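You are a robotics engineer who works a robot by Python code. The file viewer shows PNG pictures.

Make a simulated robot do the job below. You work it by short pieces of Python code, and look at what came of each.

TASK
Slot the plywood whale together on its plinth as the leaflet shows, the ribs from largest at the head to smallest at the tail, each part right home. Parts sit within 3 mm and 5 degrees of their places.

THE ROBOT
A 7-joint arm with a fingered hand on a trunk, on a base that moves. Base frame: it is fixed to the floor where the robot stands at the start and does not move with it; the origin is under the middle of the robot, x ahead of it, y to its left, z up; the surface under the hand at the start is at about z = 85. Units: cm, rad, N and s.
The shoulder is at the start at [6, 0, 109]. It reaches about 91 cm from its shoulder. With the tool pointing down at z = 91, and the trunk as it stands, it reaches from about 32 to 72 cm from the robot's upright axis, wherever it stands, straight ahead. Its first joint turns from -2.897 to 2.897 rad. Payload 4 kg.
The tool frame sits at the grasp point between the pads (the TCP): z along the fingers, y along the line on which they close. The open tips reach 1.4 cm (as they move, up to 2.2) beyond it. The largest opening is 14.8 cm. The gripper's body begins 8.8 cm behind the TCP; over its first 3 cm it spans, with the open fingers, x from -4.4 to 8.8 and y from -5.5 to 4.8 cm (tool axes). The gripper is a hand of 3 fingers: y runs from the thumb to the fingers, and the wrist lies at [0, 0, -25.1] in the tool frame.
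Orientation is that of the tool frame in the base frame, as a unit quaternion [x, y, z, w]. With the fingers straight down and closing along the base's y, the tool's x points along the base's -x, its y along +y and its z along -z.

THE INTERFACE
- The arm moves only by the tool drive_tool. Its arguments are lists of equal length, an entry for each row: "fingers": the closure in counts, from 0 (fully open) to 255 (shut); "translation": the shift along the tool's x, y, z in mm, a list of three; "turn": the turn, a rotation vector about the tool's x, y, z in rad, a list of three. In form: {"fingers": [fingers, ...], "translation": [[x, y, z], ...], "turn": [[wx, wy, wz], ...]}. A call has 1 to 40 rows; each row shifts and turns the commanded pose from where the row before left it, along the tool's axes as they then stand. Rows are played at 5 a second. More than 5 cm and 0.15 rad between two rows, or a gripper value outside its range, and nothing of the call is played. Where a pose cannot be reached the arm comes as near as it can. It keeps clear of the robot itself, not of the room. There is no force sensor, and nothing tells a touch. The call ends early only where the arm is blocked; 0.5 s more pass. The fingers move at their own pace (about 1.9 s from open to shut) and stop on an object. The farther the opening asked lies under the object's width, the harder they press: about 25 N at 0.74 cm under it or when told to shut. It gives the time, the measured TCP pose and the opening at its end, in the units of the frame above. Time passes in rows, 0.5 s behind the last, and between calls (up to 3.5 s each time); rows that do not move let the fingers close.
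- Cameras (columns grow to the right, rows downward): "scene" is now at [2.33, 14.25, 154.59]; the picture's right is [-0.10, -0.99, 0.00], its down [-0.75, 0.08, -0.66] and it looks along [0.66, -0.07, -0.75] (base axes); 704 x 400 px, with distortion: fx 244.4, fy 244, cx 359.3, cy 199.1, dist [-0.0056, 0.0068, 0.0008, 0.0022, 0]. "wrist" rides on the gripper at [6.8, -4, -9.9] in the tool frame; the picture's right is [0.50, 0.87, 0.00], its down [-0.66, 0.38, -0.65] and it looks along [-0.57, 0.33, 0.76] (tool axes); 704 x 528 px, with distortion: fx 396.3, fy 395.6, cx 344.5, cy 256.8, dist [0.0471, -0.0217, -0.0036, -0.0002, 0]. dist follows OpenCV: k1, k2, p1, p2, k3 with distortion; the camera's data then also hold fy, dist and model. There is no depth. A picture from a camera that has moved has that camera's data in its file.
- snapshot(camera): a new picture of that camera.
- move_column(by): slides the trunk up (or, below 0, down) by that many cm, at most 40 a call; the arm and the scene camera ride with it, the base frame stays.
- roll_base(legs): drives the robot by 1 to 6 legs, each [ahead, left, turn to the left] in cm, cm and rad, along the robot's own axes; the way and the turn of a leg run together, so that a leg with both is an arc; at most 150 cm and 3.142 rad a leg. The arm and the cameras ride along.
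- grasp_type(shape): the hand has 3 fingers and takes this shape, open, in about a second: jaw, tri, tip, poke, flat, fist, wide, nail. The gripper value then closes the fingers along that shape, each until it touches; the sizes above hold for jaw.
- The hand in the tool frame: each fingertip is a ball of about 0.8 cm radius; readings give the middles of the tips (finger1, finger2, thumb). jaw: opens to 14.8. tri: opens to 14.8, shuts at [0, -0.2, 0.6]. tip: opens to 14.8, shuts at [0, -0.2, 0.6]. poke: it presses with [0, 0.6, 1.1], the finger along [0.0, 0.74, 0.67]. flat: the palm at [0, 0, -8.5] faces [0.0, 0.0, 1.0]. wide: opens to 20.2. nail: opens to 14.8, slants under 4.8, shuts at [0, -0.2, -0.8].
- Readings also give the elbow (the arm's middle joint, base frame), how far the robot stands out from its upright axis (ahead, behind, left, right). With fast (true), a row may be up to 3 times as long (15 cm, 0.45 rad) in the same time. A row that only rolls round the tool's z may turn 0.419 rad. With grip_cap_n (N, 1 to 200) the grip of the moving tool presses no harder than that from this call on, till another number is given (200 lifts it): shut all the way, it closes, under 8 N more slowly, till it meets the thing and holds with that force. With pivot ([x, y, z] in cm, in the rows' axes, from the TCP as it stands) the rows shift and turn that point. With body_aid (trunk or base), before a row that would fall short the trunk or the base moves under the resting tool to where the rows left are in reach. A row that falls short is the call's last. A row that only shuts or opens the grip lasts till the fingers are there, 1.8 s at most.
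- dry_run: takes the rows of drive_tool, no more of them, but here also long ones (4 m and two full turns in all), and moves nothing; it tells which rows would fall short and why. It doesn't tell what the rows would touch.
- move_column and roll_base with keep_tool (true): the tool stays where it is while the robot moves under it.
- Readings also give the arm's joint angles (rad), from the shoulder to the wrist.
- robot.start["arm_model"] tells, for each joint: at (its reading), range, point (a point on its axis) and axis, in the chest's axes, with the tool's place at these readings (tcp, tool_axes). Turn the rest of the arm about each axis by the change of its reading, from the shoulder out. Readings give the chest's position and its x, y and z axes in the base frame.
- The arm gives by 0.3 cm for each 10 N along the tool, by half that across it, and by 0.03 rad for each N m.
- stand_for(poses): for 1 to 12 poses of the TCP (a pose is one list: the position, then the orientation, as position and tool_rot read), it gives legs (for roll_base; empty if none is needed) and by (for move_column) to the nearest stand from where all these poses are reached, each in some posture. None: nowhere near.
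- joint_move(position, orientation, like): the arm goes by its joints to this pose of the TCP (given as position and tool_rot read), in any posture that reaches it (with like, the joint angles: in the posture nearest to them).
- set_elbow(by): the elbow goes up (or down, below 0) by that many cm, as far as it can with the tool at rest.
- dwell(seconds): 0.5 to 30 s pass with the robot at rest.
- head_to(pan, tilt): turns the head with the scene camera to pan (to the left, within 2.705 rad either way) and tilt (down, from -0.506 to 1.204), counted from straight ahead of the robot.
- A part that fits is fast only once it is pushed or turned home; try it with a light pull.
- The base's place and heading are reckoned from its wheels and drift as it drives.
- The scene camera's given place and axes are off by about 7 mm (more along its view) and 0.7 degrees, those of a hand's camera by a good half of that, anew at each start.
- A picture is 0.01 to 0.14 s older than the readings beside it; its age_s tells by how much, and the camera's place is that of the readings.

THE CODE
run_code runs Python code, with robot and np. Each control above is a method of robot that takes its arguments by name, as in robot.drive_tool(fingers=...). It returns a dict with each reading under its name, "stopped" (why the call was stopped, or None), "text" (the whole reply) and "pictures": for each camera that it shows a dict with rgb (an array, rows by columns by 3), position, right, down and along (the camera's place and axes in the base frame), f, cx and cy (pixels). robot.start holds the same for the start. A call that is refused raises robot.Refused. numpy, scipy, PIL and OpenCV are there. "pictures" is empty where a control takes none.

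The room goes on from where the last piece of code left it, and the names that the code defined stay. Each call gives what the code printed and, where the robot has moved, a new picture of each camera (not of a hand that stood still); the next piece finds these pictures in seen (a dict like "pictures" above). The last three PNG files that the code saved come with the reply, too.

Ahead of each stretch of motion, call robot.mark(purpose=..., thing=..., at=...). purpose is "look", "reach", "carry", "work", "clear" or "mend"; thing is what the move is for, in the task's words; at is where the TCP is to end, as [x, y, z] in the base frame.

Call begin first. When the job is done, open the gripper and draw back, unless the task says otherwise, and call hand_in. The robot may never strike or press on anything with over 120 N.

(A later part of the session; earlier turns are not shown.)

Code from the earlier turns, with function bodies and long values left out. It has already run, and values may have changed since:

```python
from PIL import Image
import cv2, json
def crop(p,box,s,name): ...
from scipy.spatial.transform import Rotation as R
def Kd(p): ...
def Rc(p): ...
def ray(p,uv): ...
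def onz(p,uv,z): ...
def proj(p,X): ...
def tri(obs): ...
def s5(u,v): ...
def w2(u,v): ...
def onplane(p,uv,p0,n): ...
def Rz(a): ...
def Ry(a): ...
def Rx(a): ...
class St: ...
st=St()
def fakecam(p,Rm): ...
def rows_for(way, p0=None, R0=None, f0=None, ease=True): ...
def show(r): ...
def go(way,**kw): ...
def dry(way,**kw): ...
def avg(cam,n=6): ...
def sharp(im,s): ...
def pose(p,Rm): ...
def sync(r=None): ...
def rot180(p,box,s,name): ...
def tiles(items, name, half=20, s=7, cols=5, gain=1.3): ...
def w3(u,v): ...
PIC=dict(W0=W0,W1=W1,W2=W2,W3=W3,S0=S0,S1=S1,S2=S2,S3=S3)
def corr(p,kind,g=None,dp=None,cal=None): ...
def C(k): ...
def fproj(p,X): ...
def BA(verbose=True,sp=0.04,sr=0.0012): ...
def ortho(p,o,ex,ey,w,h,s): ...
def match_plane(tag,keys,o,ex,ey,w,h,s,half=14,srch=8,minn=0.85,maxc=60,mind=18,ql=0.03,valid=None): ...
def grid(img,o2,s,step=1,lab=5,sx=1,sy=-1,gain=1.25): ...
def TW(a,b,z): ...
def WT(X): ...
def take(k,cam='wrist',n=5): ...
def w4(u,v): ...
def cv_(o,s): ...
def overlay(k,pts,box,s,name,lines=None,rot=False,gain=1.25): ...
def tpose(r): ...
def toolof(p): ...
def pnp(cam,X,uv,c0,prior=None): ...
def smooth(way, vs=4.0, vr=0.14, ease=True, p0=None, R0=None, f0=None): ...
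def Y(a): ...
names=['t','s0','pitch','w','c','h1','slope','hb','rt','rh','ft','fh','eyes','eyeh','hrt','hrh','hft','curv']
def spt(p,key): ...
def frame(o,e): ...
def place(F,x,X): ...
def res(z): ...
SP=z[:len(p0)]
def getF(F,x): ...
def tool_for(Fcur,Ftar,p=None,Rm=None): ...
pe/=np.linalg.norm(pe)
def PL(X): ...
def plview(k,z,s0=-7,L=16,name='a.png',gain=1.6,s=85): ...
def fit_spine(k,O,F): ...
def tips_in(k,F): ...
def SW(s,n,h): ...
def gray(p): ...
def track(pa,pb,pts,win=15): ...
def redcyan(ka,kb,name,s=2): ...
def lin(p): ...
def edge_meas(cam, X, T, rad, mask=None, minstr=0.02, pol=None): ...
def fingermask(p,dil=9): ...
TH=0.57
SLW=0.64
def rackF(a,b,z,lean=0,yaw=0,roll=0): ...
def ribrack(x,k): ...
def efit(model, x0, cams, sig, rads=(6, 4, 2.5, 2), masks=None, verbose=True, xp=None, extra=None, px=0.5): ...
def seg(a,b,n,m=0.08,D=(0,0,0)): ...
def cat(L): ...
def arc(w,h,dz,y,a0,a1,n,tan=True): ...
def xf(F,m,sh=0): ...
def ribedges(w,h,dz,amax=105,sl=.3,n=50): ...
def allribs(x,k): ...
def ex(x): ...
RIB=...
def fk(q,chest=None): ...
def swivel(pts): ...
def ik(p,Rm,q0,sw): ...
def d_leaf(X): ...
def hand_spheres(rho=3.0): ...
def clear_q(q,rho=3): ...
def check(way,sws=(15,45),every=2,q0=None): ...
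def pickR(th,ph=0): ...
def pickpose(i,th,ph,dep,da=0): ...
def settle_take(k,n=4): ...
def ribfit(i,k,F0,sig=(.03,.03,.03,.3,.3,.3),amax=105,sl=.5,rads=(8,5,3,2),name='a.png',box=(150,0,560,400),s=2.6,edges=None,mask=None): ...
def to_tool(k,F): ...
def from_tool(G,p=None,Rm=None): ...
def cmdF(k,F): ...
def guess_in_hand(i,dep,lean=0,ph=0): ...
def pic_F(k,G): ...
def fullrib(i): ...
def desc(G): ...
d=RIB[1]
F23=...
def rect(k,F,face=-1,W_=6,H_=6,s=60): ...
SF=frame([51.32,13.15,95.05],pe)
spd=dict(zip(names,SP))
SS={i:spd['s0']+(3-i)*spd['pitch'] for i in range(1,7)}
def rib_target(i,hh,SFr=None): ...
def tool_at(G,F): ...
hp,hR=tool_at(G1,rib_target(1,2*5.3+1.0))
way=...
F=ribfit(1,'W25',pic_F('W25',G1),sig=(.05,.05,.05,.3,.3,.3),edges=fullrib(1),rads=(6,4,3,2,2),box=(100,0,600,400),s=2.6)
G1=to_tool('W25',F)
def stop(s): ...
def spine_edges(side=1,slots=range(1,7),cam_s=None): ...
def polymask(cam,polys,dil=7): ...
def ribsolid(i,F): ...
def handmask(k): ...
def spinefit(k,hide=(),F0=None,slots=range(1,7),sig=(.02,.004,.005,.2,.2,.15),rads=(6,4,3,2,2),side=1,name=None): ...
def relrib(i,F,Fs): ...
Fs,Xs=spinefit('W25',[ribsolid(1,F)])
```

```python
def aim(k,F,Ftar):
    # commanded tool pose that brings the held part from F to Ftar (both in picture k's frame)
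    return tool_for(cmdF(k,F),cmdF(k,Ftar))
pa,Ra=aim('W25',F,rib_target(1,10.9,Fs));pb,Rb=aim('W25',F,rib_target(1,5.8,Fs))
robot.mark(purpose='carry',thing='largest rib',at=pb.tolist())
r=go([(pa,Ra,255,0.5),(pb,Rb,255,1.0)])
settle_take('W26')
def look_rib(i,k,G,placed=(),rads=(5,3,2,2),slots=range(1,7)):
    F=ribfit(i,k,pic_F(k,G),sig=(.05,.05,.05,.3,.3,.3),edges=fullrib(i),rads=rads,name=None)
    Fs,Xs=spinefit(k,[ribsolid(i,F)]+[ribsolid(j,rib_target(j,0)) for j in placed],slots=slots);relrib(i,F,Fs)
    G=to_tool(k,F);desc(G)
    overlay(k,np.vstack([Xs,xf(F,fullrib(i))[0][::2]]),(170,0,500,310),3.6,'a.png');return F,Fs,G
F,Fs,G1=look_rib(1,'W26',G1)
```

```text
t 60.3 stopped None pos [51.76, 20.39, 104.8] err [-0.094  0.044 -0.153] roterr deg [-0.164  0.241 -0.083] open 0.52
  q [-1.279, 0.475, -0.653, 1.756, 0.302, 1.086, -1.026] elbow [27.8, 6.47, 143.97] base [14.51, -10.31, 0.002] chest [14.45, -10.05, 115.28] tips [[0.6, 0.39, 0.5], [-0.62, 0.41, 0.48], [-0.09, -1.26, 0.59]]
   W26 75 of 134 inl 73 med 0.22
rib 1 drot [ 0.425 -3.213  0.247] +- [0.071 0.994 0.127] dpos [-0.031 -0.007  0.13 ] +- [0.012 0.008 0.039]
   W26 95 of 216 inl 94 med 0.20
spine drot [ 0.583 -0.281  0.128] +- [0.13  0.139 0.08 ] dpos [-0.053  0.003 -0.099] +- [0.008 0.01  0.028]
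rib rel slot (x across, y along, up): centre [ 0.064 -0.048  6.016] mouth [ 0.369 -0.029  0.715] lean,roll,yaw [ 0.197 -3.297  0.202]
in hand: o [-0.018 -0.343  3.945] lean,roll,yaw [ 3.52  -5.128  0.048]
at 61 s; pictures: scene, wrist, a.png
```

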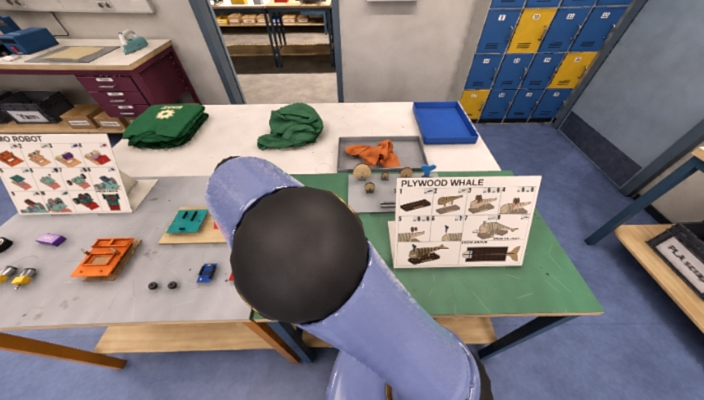

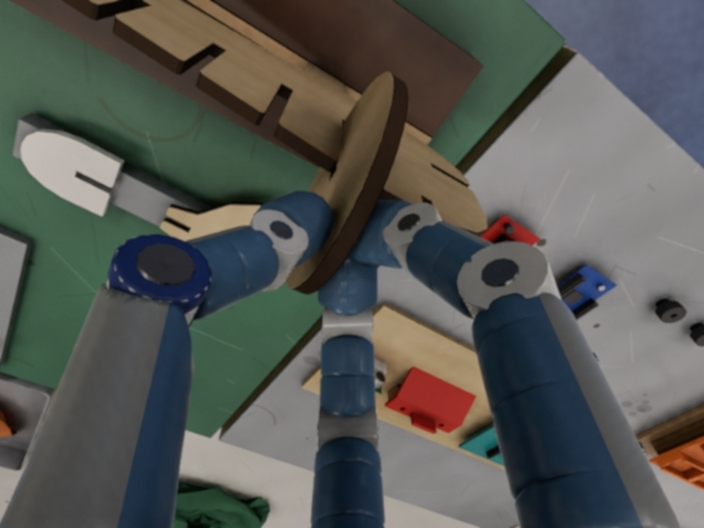

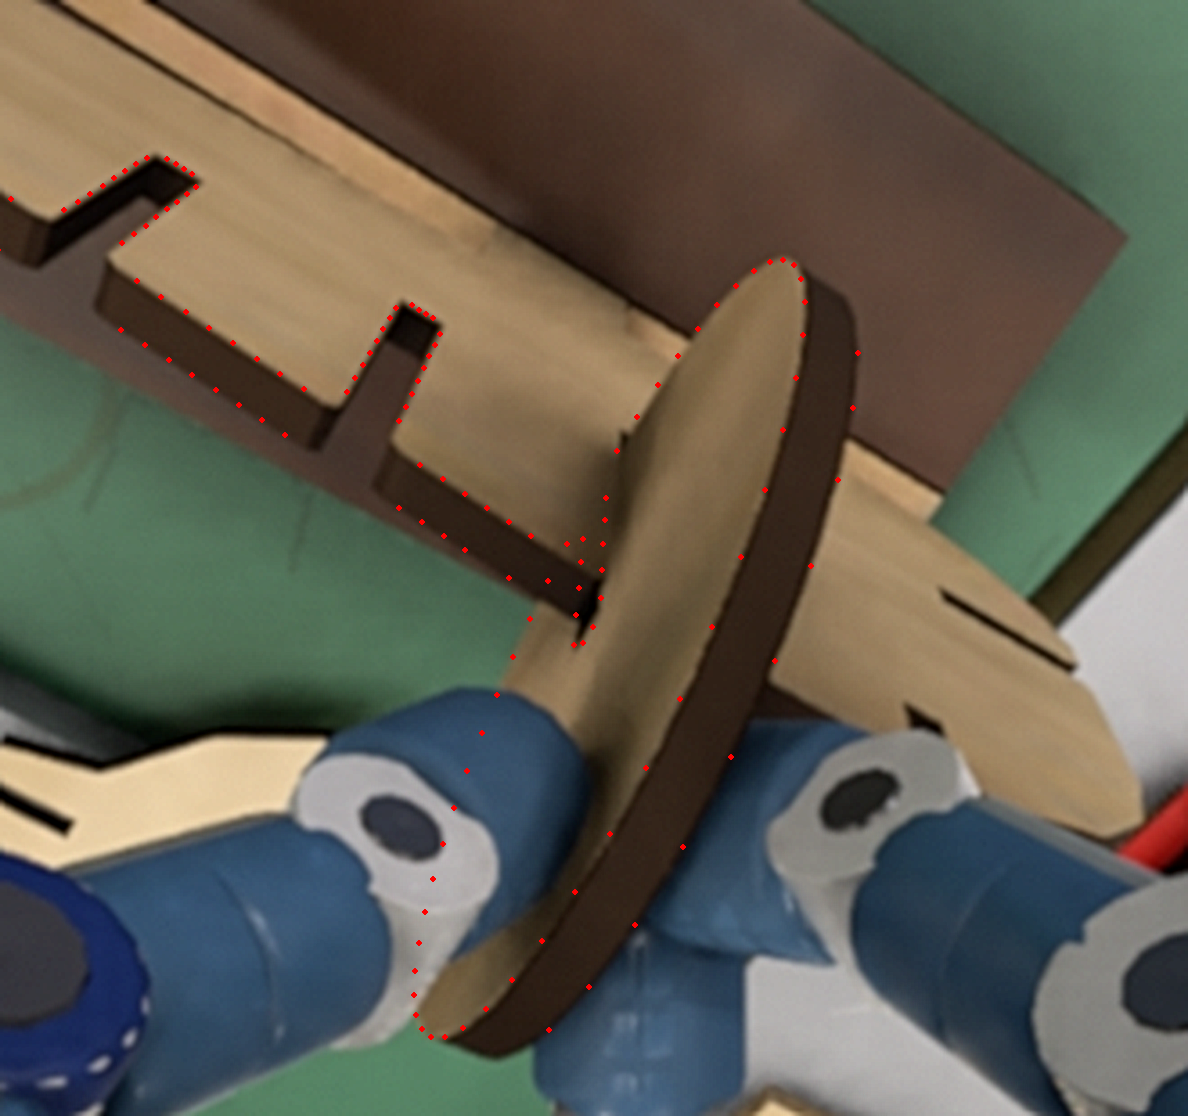

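```python
G1=to_tool('W25',ribfit(1,'W25',pic_F('W25',G1),sig=(.05,.05,.05,.3,.3,.3),edges=fullrib(1),rads=(6,4,3,2,2),name=None));desc(G1)
def look_rib(i,k,G,placed=(),rads=(5,3,2,2),slots=range(1,7),sroll=.05,sz=.3):
    F=ribfit(i,k,pic_F(k,G),sig=(.05,sroll,.05,.3,.3,sz),edges=fullrib(i),rads=rads,name=None)
    Fs,Xs=spinefit(k,[ribsolid(i,F)]+[ribsolid(j,rib_target(j,0)) for j in placed],slots=slots);relrib(i,F,Fs)
    G=to_tool(k,F);desc(G)
    overlay(k,np.vstack([Xs,xf(F,fullrib(i))[0][::2]]),(170,0,500,310),3.6,'a.png');return F,Fs,G
F,Fs,G1b=look_rib(1,'W26',G1,sroll=.003,sz=.02)
pb,Rb=aim('W26',F,rib_target(1,5.55,Fs));pc,Rc_=aim('W26',F,rib_target(1,4.4,Fs));print(pb-st.p)
robot.mark(purpose='work',thing='largest rib',at=pc.tolist())
r=go([(pb,Rb,255,0.3),(pc,Rc_,255,0.25)])
settle_take('W27')
F,Fs,G1c=look_rib(1,'W27',G1b,sroll=.01,sz=.1)
```

```text
W25 95 of 134 inl 93 med 0.23
rib 1 drot [-0.417  3.155 -0.239] +- [0.057 0.35  0.081] dpos [ 0.023  0.005 -0.128] +- [0.009 0.005 0.023]
in hand: o [-0.051 -0.329  4.07 ] lean,roll,yaw [ 3.106 -1.965 -0.009]
   W26 76 of 134 inl 73 med 0.30
rib 1 drot [ 0.293 -0.029 -0.046] +- [0.053 0.165 0.076] dpos [0.007 0.019 0.002] +- [0.007 0.005 0.014]
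   W26 95 of 216 inl 94 med 0.20
spine drot [ 0.583 -0.281  0.128] +- [0.13  0.139 0.08 ] dpos [-0.053  0.003 -0.099] +- [0.008 0.01  0.028]
rib rel slot (x across, y along, up): centre [ 0.101 -0.023  5.891] mouth [ 0.117 -0.016  0.581] lean,roll,yaw [ 0.079 -0.171 -0.084]
in hand: o [-0.059 -0.31   4.067] lean,roll,yaw [ 3.401 -1.991 -0.056]
[-0.091  0.033 -0.341]
t 62.4 stopped None pos [51.76, 20.37, 103.41] err [ 0.005 -0.017 -0.052] roterr deg [ 0.139 -0.047 -0.055] open 0.52
  q [-1.269, 0.49, -0.637, 1.782, 0.316, 1.044, -1.037] elbow [27.9, 6.8, 143.33] base [14.51, -10.31, 0.002] chest [14.44, -10.06, 115.28] tips [[0.6, 0.39, 0.5], [-0.62, 0.41, 0.48], [-0.09, -1.26, 0.59]]
   W27 72 of 134 inl 70 med 0.22
rib 1 drot [ 0.809 -0.193  0.253] +- [0.066 0.39  0.099] dpos [0.017 0.073 0.007] +- [0.01  0.006 0.025]
   W27 107 of 216 inl 106 med 0.21
spine drot [ 0.416 -0.316  0.035] +- [0.11  0.127 0.074] dpos [-0.163 -0.    -0.119] +- [0.008 0.009 0.022]
rib rel slot (x across, y along, up): centre [ 0.077 -0.01   4.359] mouth [ 0.091  0.07  -0.951] lean,roll,yaw [ 0.854 -0.158  0.23 ]
in hand: o [-0.075 -0.238  4.055] lean,roll,yaw [ 4.201 -2.201  0.184]
at 62 s; pictures: scene, wrist, a.png
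```

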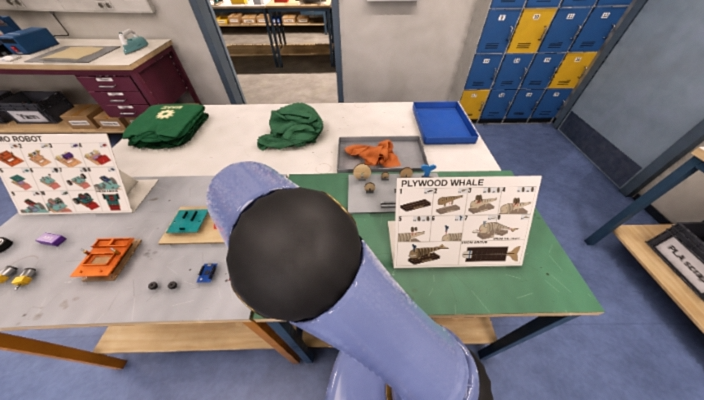

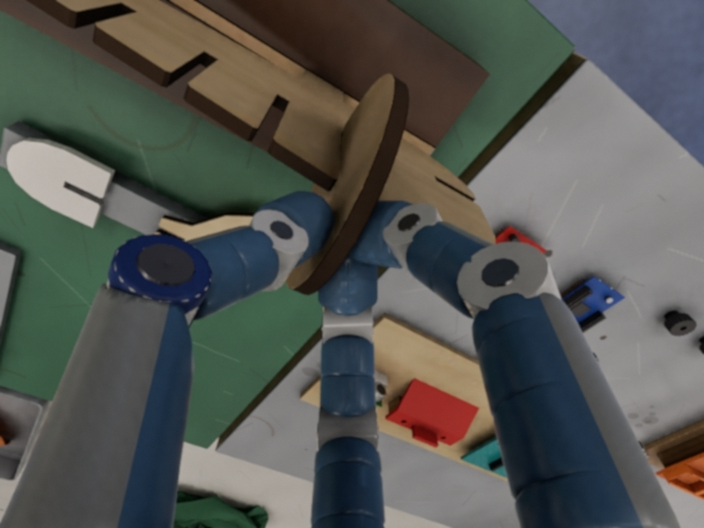

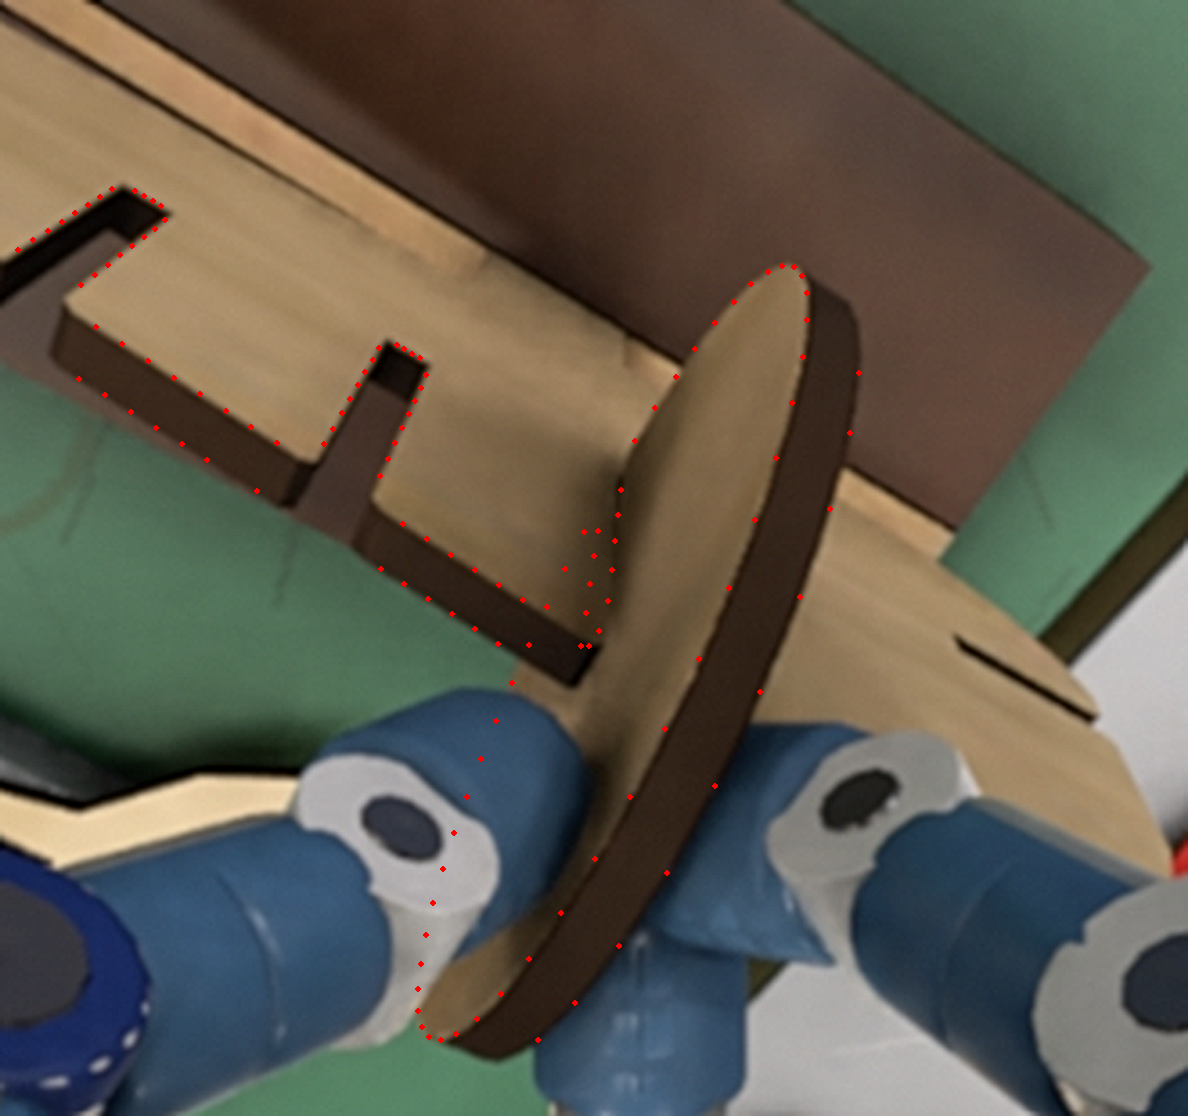

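```python
pc,Rc_=aim('W27',F,rib_target(1,2.85,Fs));pc[0]+=0.03;print(pc-st.p)
robot.mark(purpose='work',thing='largest rib',at=pc.tolist())
r=go([(pc,Rc_,255,0.4),(pc,Rc_,236,1),(pc,Rc_,226,1)])
settle_take('W28')
sharp(Image.fromarray(PIC['W28']['rgb']).crop((170,0,500,310)),3.6).save('a.png')
```

```text
[-0.042  0.08  -1.515]
t 64.6 stopped None pos [51.68, 20.44, 101.88] err [-0.033 -0.026 -0.067] roterr deg [-0.153 -0.095  0.192] open 1.65
  q [-1.265, 0.524, -0.625, 1.785, 0.319, 1.023, -1.033] elbow [28.4, 7.92, 143.03] base [14.51, -10.31, 0.002] chest [14.44, -10.07, 115.28] tips [[1.36, 0.83, 0.54], [-1.32, 0.85, 0.7], [0.02, -1.69, 0.67]]
at 65 s; pictures: scene, wrist, a.png
```

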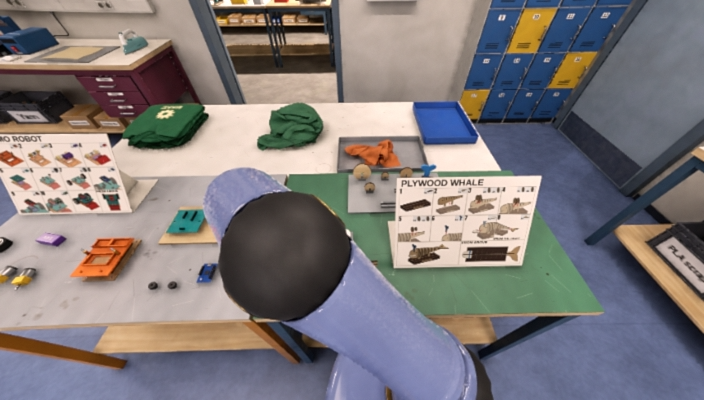

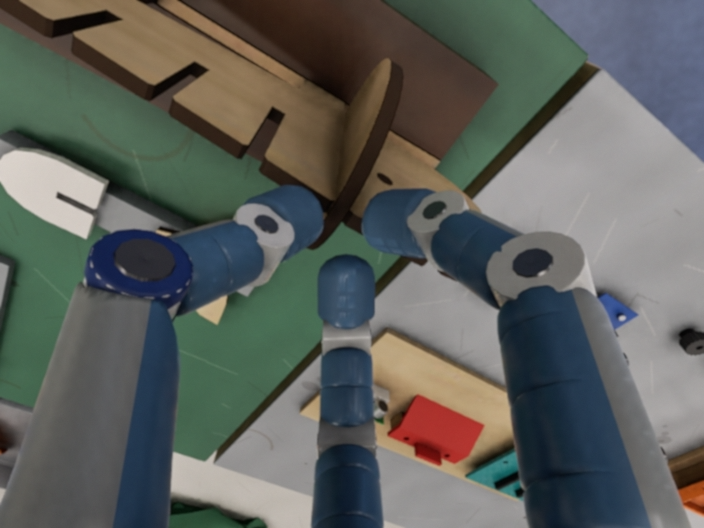

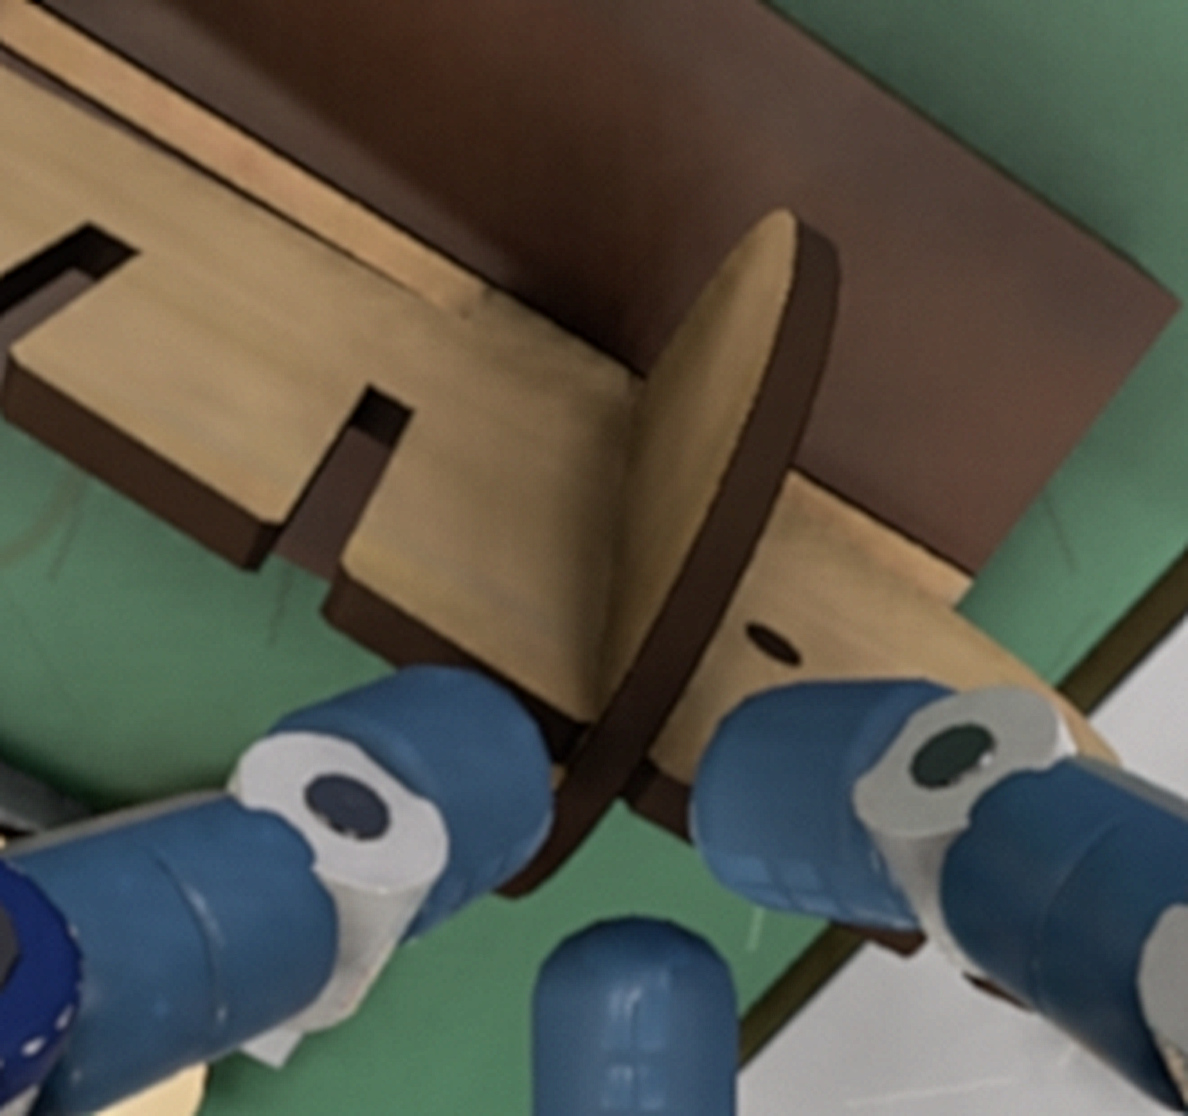

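```python
def seated_edges(i):
    d=RIB[i];w,h=d['w'],d['h']
    return cat([arc(w,h,0,-TH/2,-150,-8,40),arc(w,h,0,TH/2,-80,-8,25,False),arc(w,h,0,-TH/2,10,50,10,False),arc(w,h,0,TH/2,10,45,10,False)])
def look_seated(i,k,placed=(),h0=0,name='a.png'):
    Fs,Xs=spinefit(k,[ribsolid(j,rib_target(j,h0 if j==i else 0)) for j in list(placed)+[i]])
    E=seated_edges(i)
    F=ribfit(i,k,rib_target(i,h0,Fs),sig=(.02,.005,.1,.03,.04,.5),edges=E,rads=(7,5,3,2,2),name=None,mask=handmask(k));relrib(i,F,Fs)
    overlay(k,np.vstack([Xs,xf(F,E)[0]]),(170,0,500,310),3.6,name);return F,Fs
F,Fs=look_seated(1,'W28')
```

```text
W28 103 of 216 inl 103 med 0.16
spine drot [ 0.374 -0.335  0.14 ] +- [0.105 0.119 0.074] dpos [-0.053 -0.007 -0.024] +- [0.008 0.008 0.02 ]
   W28 59 of 85 inl 59 med 0.18
rib 1 drot [ 0.241 -0.025  0.303] +- [0.087 0.286 0.223] dpos [-0.072 -0.053  0.474] +- [0.016 0.024 0.116]
rib rel slot (x across, y along, up): centre [-0.072 -0.053  0.474] mouth [-0.07  -0.031 -4.836] lean,roll,yaw [ 0.241 -0.026  0.303]
at 65 s; pictures: a.png
```

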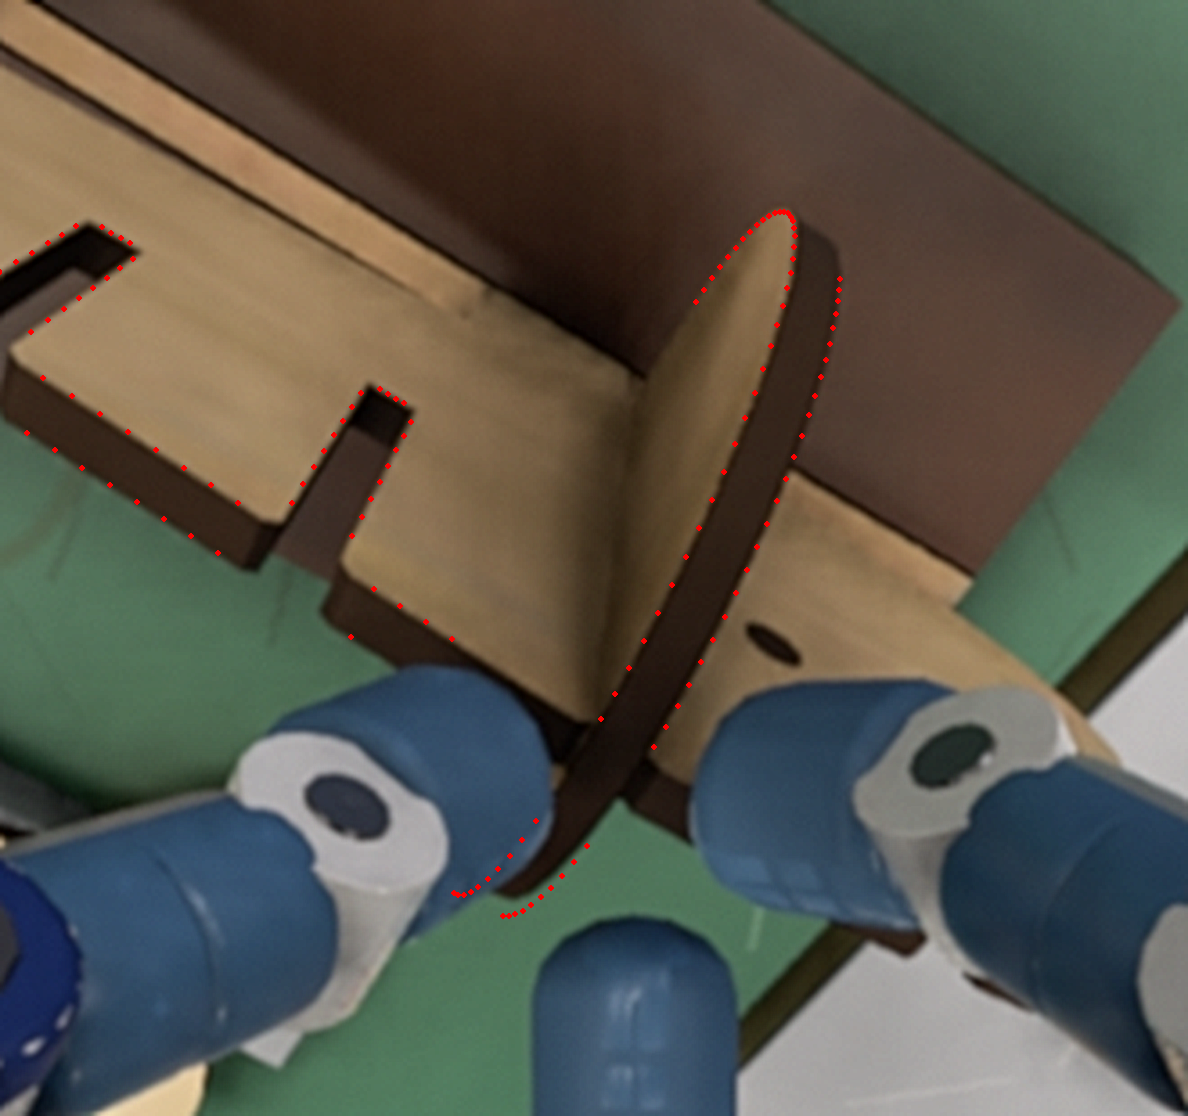

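```python
def look_seated(i,k,placed=(),h0=0,name='a.png',box=(170,0,500,310)):
    Fs,Xs=spinefit(k,[ribsolid(j,rib_target(j,h0 if j==i else 0)) for j in list(placed)+[i]])
    E=seated_edges(i)
    F=ribfit(i,k,rib_target(i,h0,Fs),sig=(.02,.005,.1,.05,.05,.3),edges=E,rads=(5,3,2,2),name=None,mask=fingermask(PIC[k],5));relrib(i,F,Fs)
    overlay(k,np.vstack([Xs,xf(F,E)[0]]),box,3.6,name);return F,Fs
F,Fs=look_seated(1,'W28')
```

```text
W28 103 of 216 inl 103 med 0.16
spine drot [ 0.374 -0.335  0.14 ] +- [0.105 0.119 0.074] dpos [-0.053 -0.007 -0.024] +- [0.008 0.008 0.02 ]
   W28 75 of 85 inl 75 med 0.37
rib 1 drot [ 0.055 -0.185  0.267] +- [0.074 0.283 0.157] dpos [-0.029  0.004  0.084] +- [0.011 0.014 0.042]
rib rel slot (x across, y along, up): centre [-0.029  0.004  0.084] mouth [-0.011  0.009 -5.226] lean,roll,yaw [ 0.055 -0.185  0.267]
at 65 s; pictures: a.png
```

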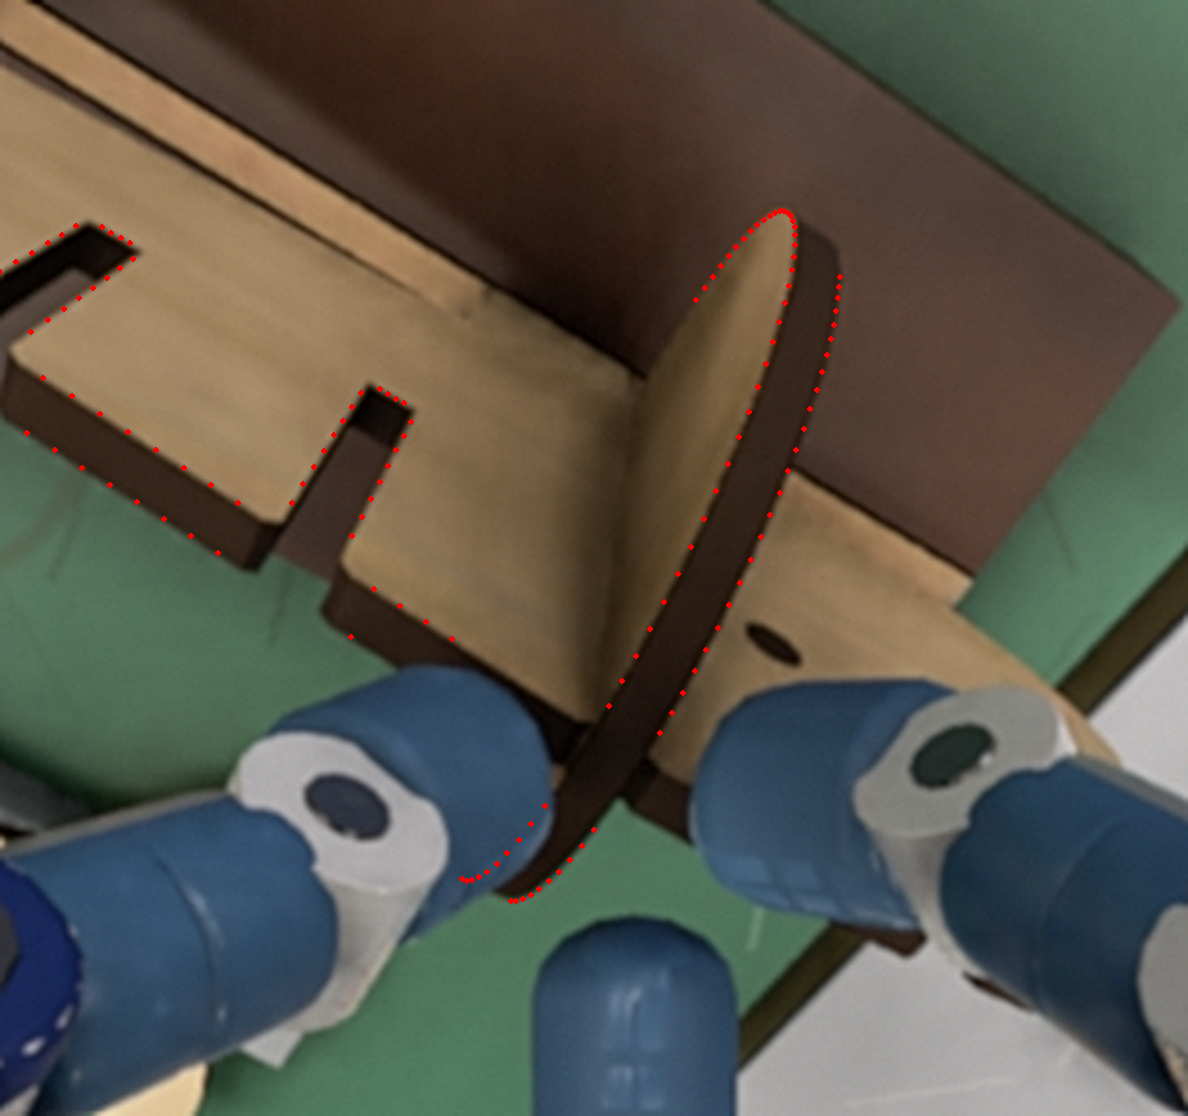

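```python
def reach_rib(i,th,ph,dep,mid,thing,key,up=4.0):
    gp,gR=pickpose(i,th,ph,dep)
    way=smooth([(st.p+[0.3,-0.3,3.5],st.R,200)]+mid+[(gp+[0,0,up],gR,168)],vs=4,vr=0.14)
    check(way);dr=dry(way)
    assert 'every row is in reach' in dr['text']
    robot.mark(purpose='reach',thing=thing,at=gp.tolist())
    r=go(way,grip_cap_n=8)
    settle_take(key);d=RIB[i]
    Fr=ribfit(i,key,rackF(d['a'],d['b'],d['z'],0,0.15),sig=(.01,.005,.005,.3,.3,.1),amax=100,sl=min(.5,(d['h']-1.5)/d['h']))
    dl=cmdF(key,Fr)[0]-TW(d['a'],d['b'],d['z']);print('offset',dl,'swivel',swivel(fk(r['joint angles'])[0]),'clear',clear_q(r['joint angles']))
    gp=gp+dl*[1,1,0.5];check([(gp,gR,200)],sws=(swivel(fk(r['joint angles'])[0]),))
    return gp,gR
gp,gR=reach_rib(2,27,0,1.35,[((65,16,106),Ry(-5)@Y(-25),170),((86,0,103),Ry(-20)@Y(-80),168)],'second rib','W29')
```

```text
sw 15 arm clr 10.9 hand clr 13.9 ikerr 0.00 maxreach 64.3 q [-0.172  1.144 -0.288  0.72   0.228  0.833  0.093]
sw 45 arm clr 11.2 hand clr 13.9 ikerr 0.00 maxreach 64.3 q [-0.334  1.24  -0.841  0.721  0.85   0.929 -0.115]
16 rows: every row is in reach
fingertips at the last pose, as now bent (base frame): [[96.8, -5.2, 98.4], [96.6, -7.8, 98.3], [94.5, -6.3, 97.2]]
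t 69.1 stopped None pos [95.83, -6.54, 98.49] err [ 0.135 -0.049 -0.052] roterr deg [ 0.069 -0.014  0.3  ] open 5.05
  q [-0.321, 1.244, -0.819, 0.698, 0.826, 0.93, -0.105] elbow [52.43, -2.09, 123.9] base [14.51, -10.31, 0.002] chest [14.46, -10.08, 115.29] tips [[2.91, 1.61, 0.58], [-2.93, 1.65, 0.63], [0.03, -3.25, 0.69]]
   W29 51 of 72 inl 51 med 0.17
rib 2 drot [0.238 0.071 0.136] +- [0.172 0.258 0.187] dpos [-0.028 -0.313 -0.134] +- [0.016 0.02  0.037]
offset [-0.509 -0.008  0.037] swivel 43.925190573184366 clear (np.float64(11.095149178828647), np.float64(16.20861512844532))
sw 43.925190573184366 arm clr 9.5 hand clr 15.1 ikerr 0.00 maxreach 63.6 q [-0.357  1.267 -0.815  0.805  0.878  0.836 -0.16 ]
at 69 s; pictures: scene, wrist, a.png
```

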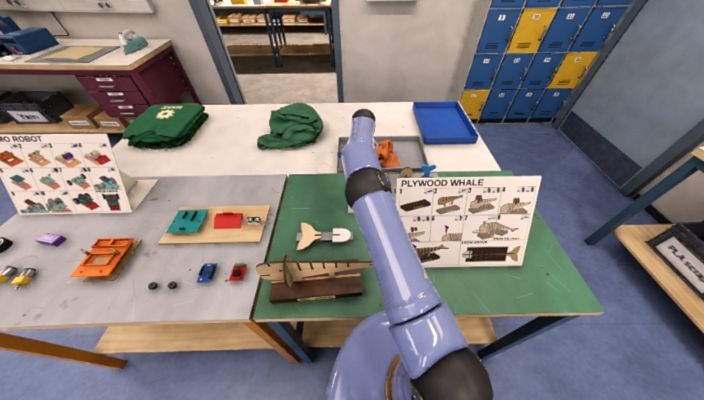

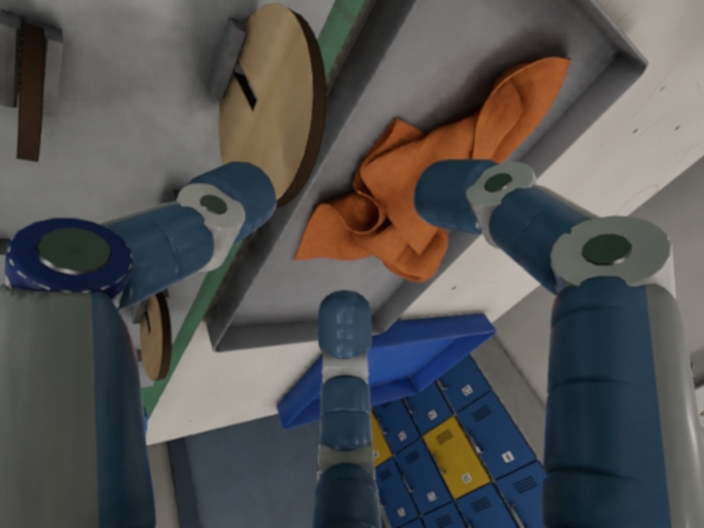

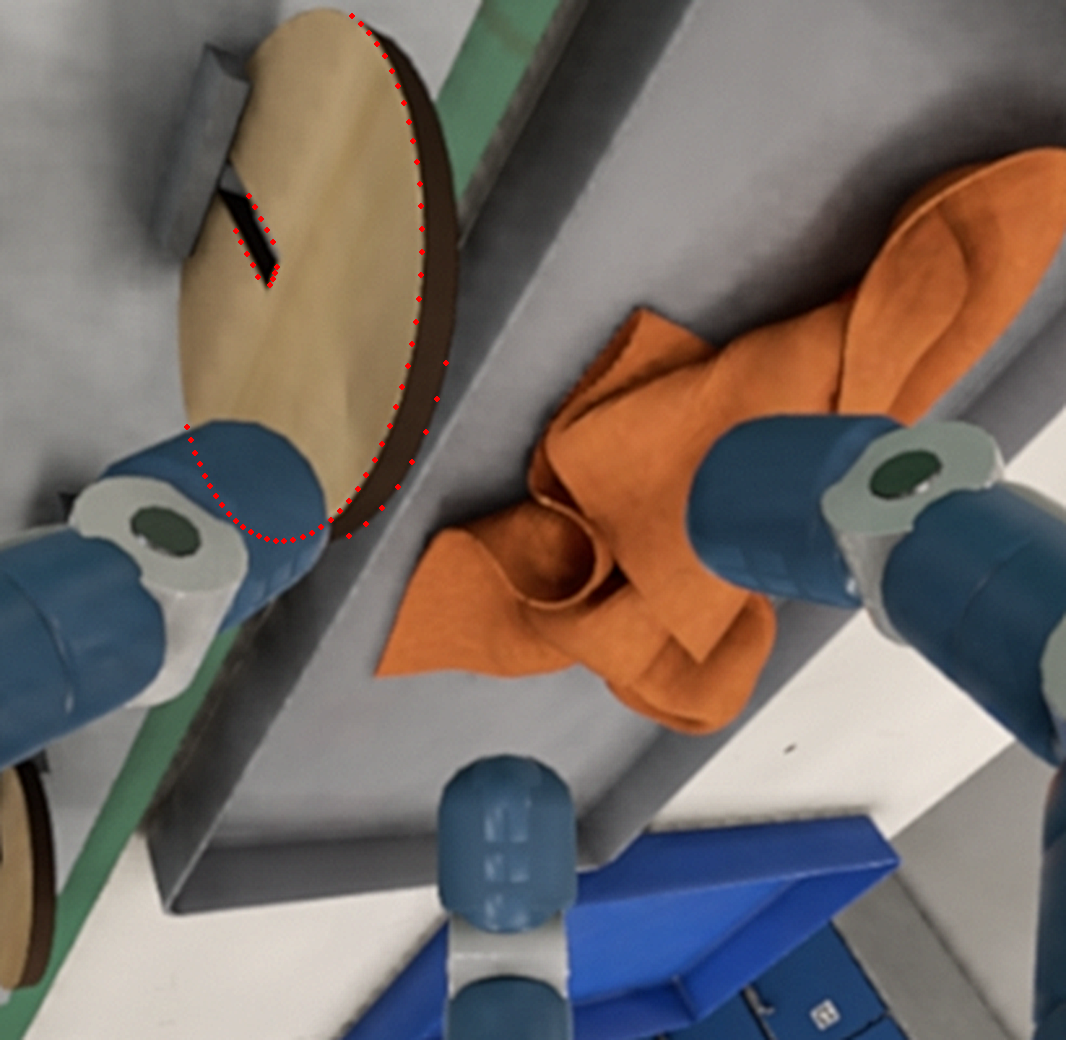

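```python
def grab_rib(i,gp,gR,dep,thing,key,lift=4.0,ph=0,cap=8):
    r=go([(gp+[0,0,1],gR,175,1.6),(gp,gR,195,1),(gp,gR,255,1),(gp,gR,255,1),(gp,gR,255,1)],grip_cap_n=cap)
    settle_take(key+'a')
    robot.mark(purpose='carry',thing=thing,at=(gp+[0,0,lift]).tolist())
    r=go([(gp+[0,0,1.6],gR,255,0.55),(gp+[0,0,lift],gR,255,1.3)])
    settle_take(key)
    Image.fromarray(np.hstack([np.array(sharp(Image.fromarray(PIC[k]['rgb']).crop((200,0,500,360)),2.5)) for k in(key+'a',key)])).save('b.png')
def first_fit(i,key,dep,ph=0,leans=(-12,-6,0,4)):
    best=None
    for ln in leans:
      for dd in(dep,dep-.4):
        F0=pic_F(key,guess_in_hand(i,dd,ln,ph));E=fullrib(i);c=C(key)
        Fx=lambda x:(F0[0]+F0[1]@x[3:],F0[1]@R.from_rotvec(x[:3]).as_matrix())
        x,sd,M=efit(lambda x,k:xf(Fx(x),E),np.zeros(6),{key:c},(.1,.05,.05,.3,.3,.3),rads=(10,6,4,2,2),masks={key:fingermask(PIC[key])},verbose=False)
        q,n,ok=M[key];e=((fproj(c,xf(Fx(x),E)[0])-q)*n).sum(1)[ok];sc=np.exp(-e**2/.5).sum()
        if best is None or sc>best[0]: best=(sc,Fx(x))
    F=ribfit(i,key,best[1],sig=(.1,.05,.05,.3,.3,.3),edges=fullrib(i),rads=(3,2,2),box=(230,30,470,330),s=3.5)
    G=to_tool(key,F);desc(G);return G
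grab_rib(2,gp,gR,1.35,'second rib','W30')
G=first_fit(2,'W30',1.35)
```

```text
t 72.0 stopped None pos [95.18, -6.38, 94.41] err [-0.006  0.119 -0.15 ] roterr deg [-0.081  0.151  0.26 ] open 0.67
  q [-0.356, 1.279, -0.836, 0.785, 0.901, 0.852, -0.164] elbow [52.41, -1.04, 122.56] base [14.51, -10.31, 0.002] chest [14.48, -10.07, 115.29] tips [[0.69, 0.38, 0.5], [-0.53, 0.38, 0.59], [-0.01, -1.4, 0.48]]
t 73.4 stopped None pos [95.26, -6.36, 98.61] err [0.074 0.139 0.05 ] roterr deg [0.032 0.067 0.122] open 0.62
  q [-0.356, 1.222, -0.848, 0.771, 0.867, 0.915, -0.143] elbow [51.95, -1.34, 124.54] base [14.51, -10.31, 0.002] chest [14.45, -10.07, 115.29] tips [[0.73, 0.28, 0.61], [-0.5, 0.4, 0.64], [-0.01, -1.4, 0.48]]
   W30 96 of 134 inl 87 med 0.35
rib 2 drot [ 0.036 -0.017 -0.014] +- [0.077 0.352 0.124] dpos [-0.005 -0.006  0.02 ] +- [0.011 0.011 0.038]
in hand: o [-0.022 -0.872  3.625] lean,roll,yaw [-2.844 -3.432  0.51 ]
at 73 s; pictures: scene, wrist, b.png, a.png
```

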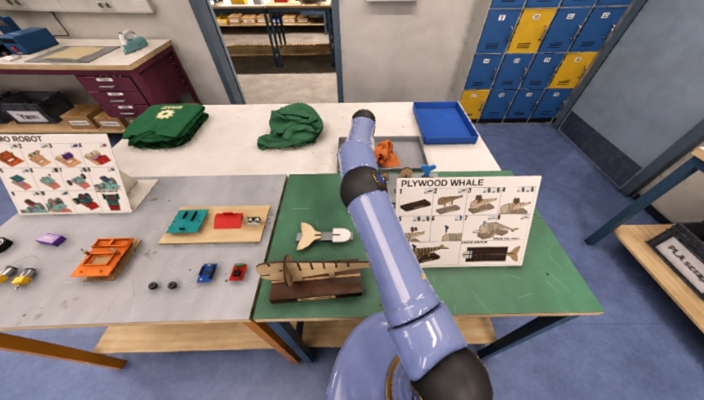

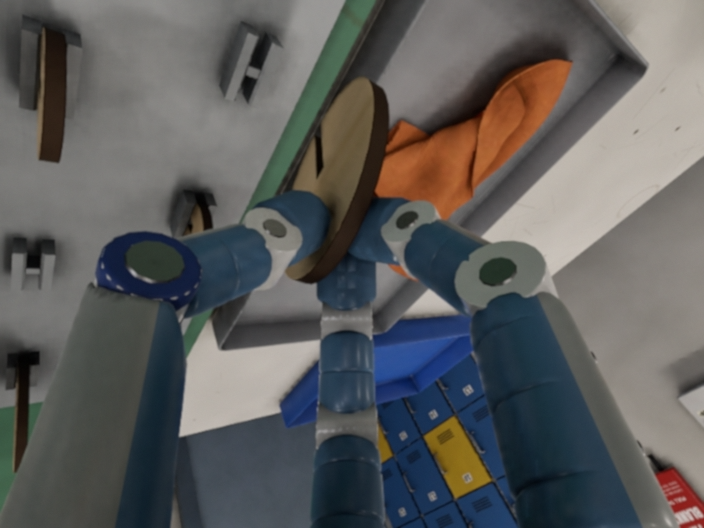

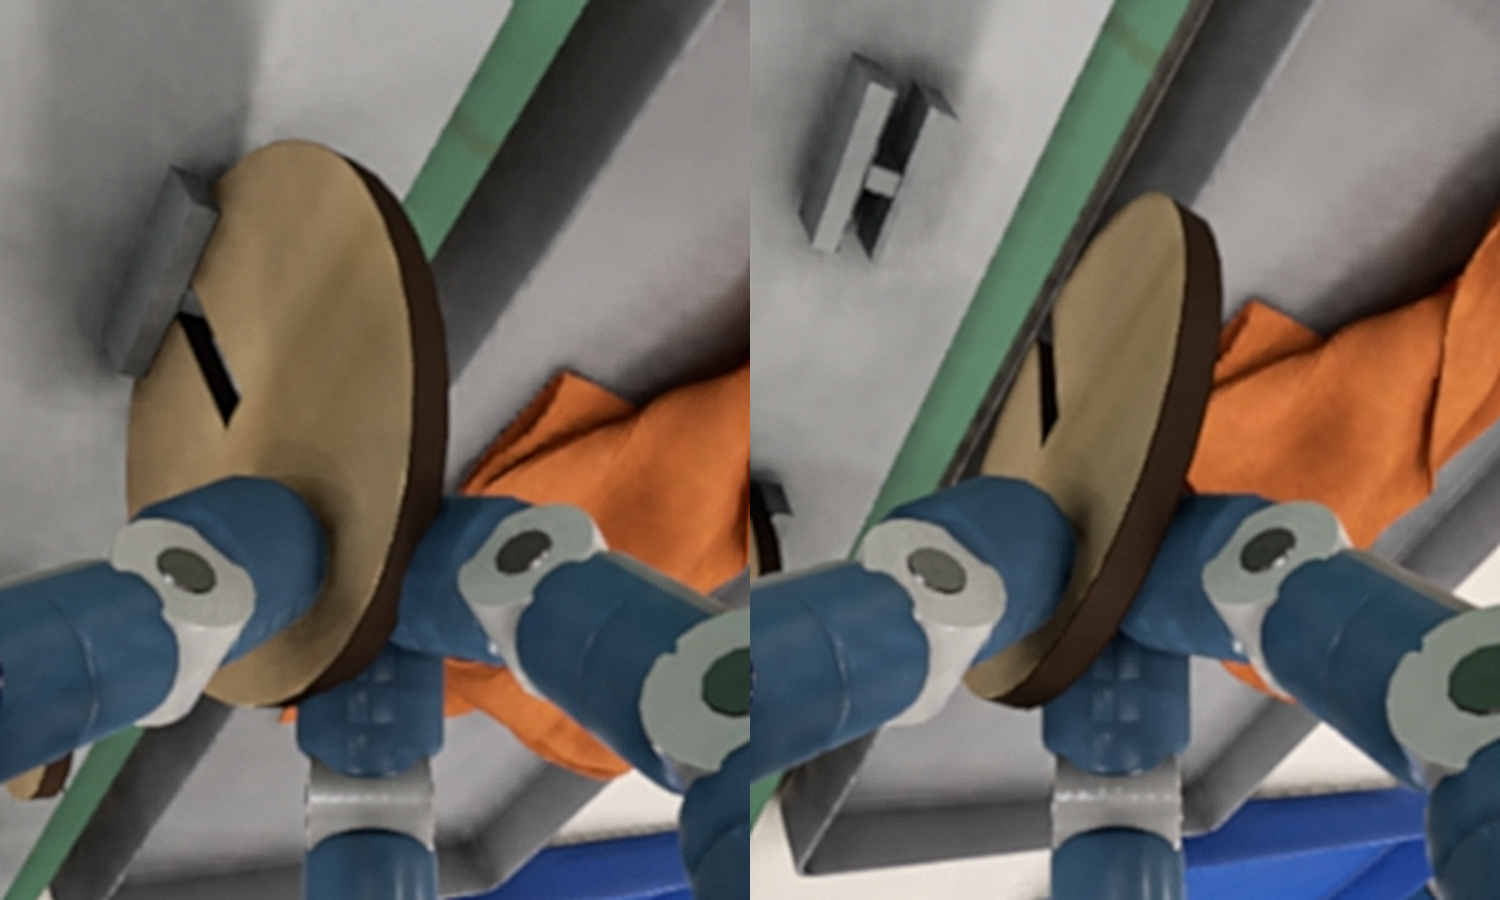

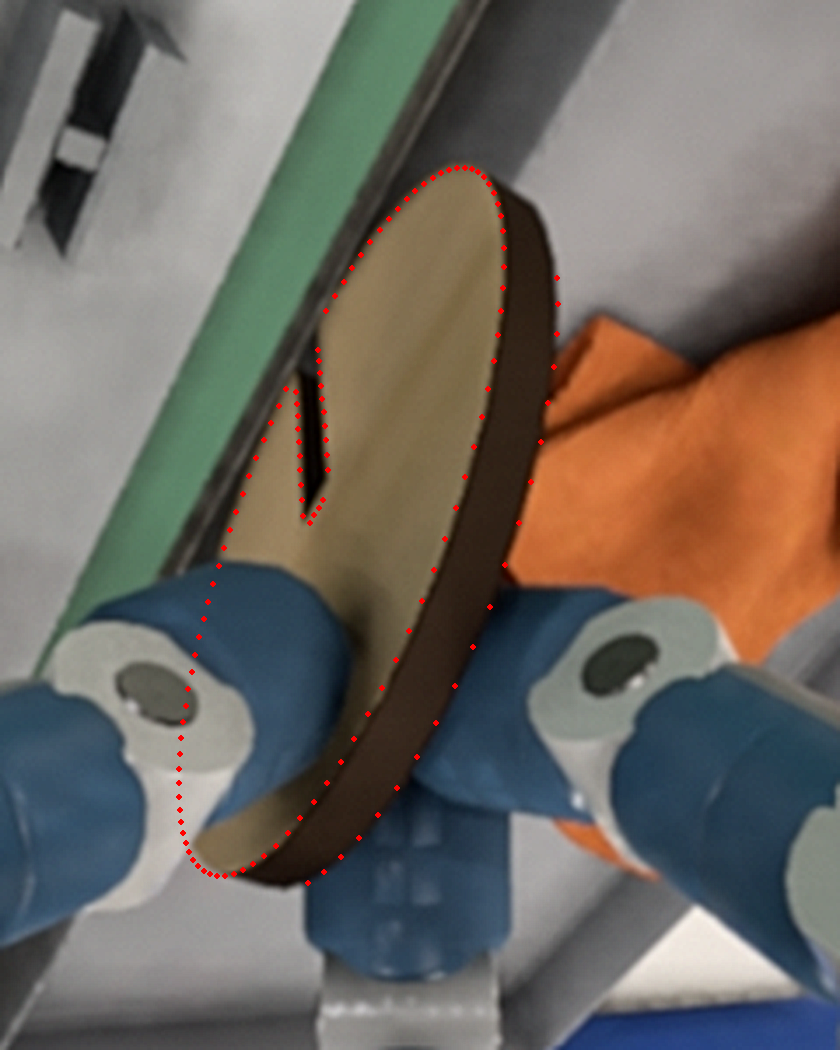

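```python
def arc2(w,h,hl,y,a0,a1,n,tan=True):
    a=np.radians(np.linspace(a0,a1,n));hh=np.where(np.cos(a)>0,h,hl)
    X=np.c_[w*np.sin(a),np.full(n,y),hh*np.cos(a)];T=np.c_[w*np.cos(a),np.zeros(n),-hh*np.sin(a)]
    return X,T/np.linalg.norm(T,axis=1)[:,None],-np.c_[np.sin(a),np.zeros(n),np.cos(a)]*tan
def ribE(w,h,hl,th=None,sw=None,am=170,sl=.93,dz=0):
    th=TH if th is None else th;sw=SLW if sw is None else sw
    return cat([arc2(w,h,hl,-th/2,-am,am,90),seg((-sw/2,-th/2,dz),(sw/2,-th/2,dz),4,.25,(0,0,1)),seg((-sw/2,-th/2,0),(-sw/2,-th/2,-sl*hl),10,.1,(-1,0,0)),seg((sw/2,-th/2,0),(sw/2,-th/2,-sl*hl),10,.1,(1,0,0)),arc2(w,h,hl,th/2,-75,25,20,False)])
for i,k,G_ in[(1,'W24',G1),(1,'W25',G1),(2,'W30',G)]:
    F0=pic_F(k,G_);d=RIB[i]
    def mod(x,k): return xf((F0[0]+F0[1]@x[3:6],F0[1]@R.from_rotvec(x[:3]).as_matrix()),ribE(d['w'],d['h']+x[10],d['h']*x[6],x[7],x[8],dz=x[9]))
    x,sd,M=efit(mod,[0,0,0,0,0,0,.95,.57,.64,0,0],{k:C(k)},(.1,.1,.05,.3,.3,.3,.2,.1,.1,.3,.03),rads=(5,4,3,2,2),masks={k:fingermask(PIC[k])})
    print(x[6:],sd[6:]);desc(to_tool(k,(F0[0]+F0[1]@x[3:6],F0[1]@R.from_rotvec(x[:3]).as_matrix())))
```

```text
W24 85 of 134 inl 82 med 0.08
[ 0.915  0.6    0.66  -0.023  0.001] [0.031 0.007 0.026 0.075 0.03 ]
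in hand: o [-0.032 -0.398  4.112] lean,roll,yaw [ 1.886 -0.832  0.192]
   W25 96 of 134 inl 93 med 0.09
[ 0.89   0.599  0.648  0.027 -0.001] [0.03  0.007 0.026 0.071 0.03 ]
in hand: o [-0.043 -0.333  4.127] lean,roll,yaw [ 2.646  0.087 -0.004]
   W30 93 of 134 inl 93 med 0.12
[ 0.846  0.602  0.659 -0.005 -0.003] [0.024 0.008 0.02  0.052 0.03 ]
in hand: o [-0.017 -0.885  3.763] lean,roll,yaw [-3.965 -0.7    0.367]
at 73 s; pictures: none, as the robot has not moved
```

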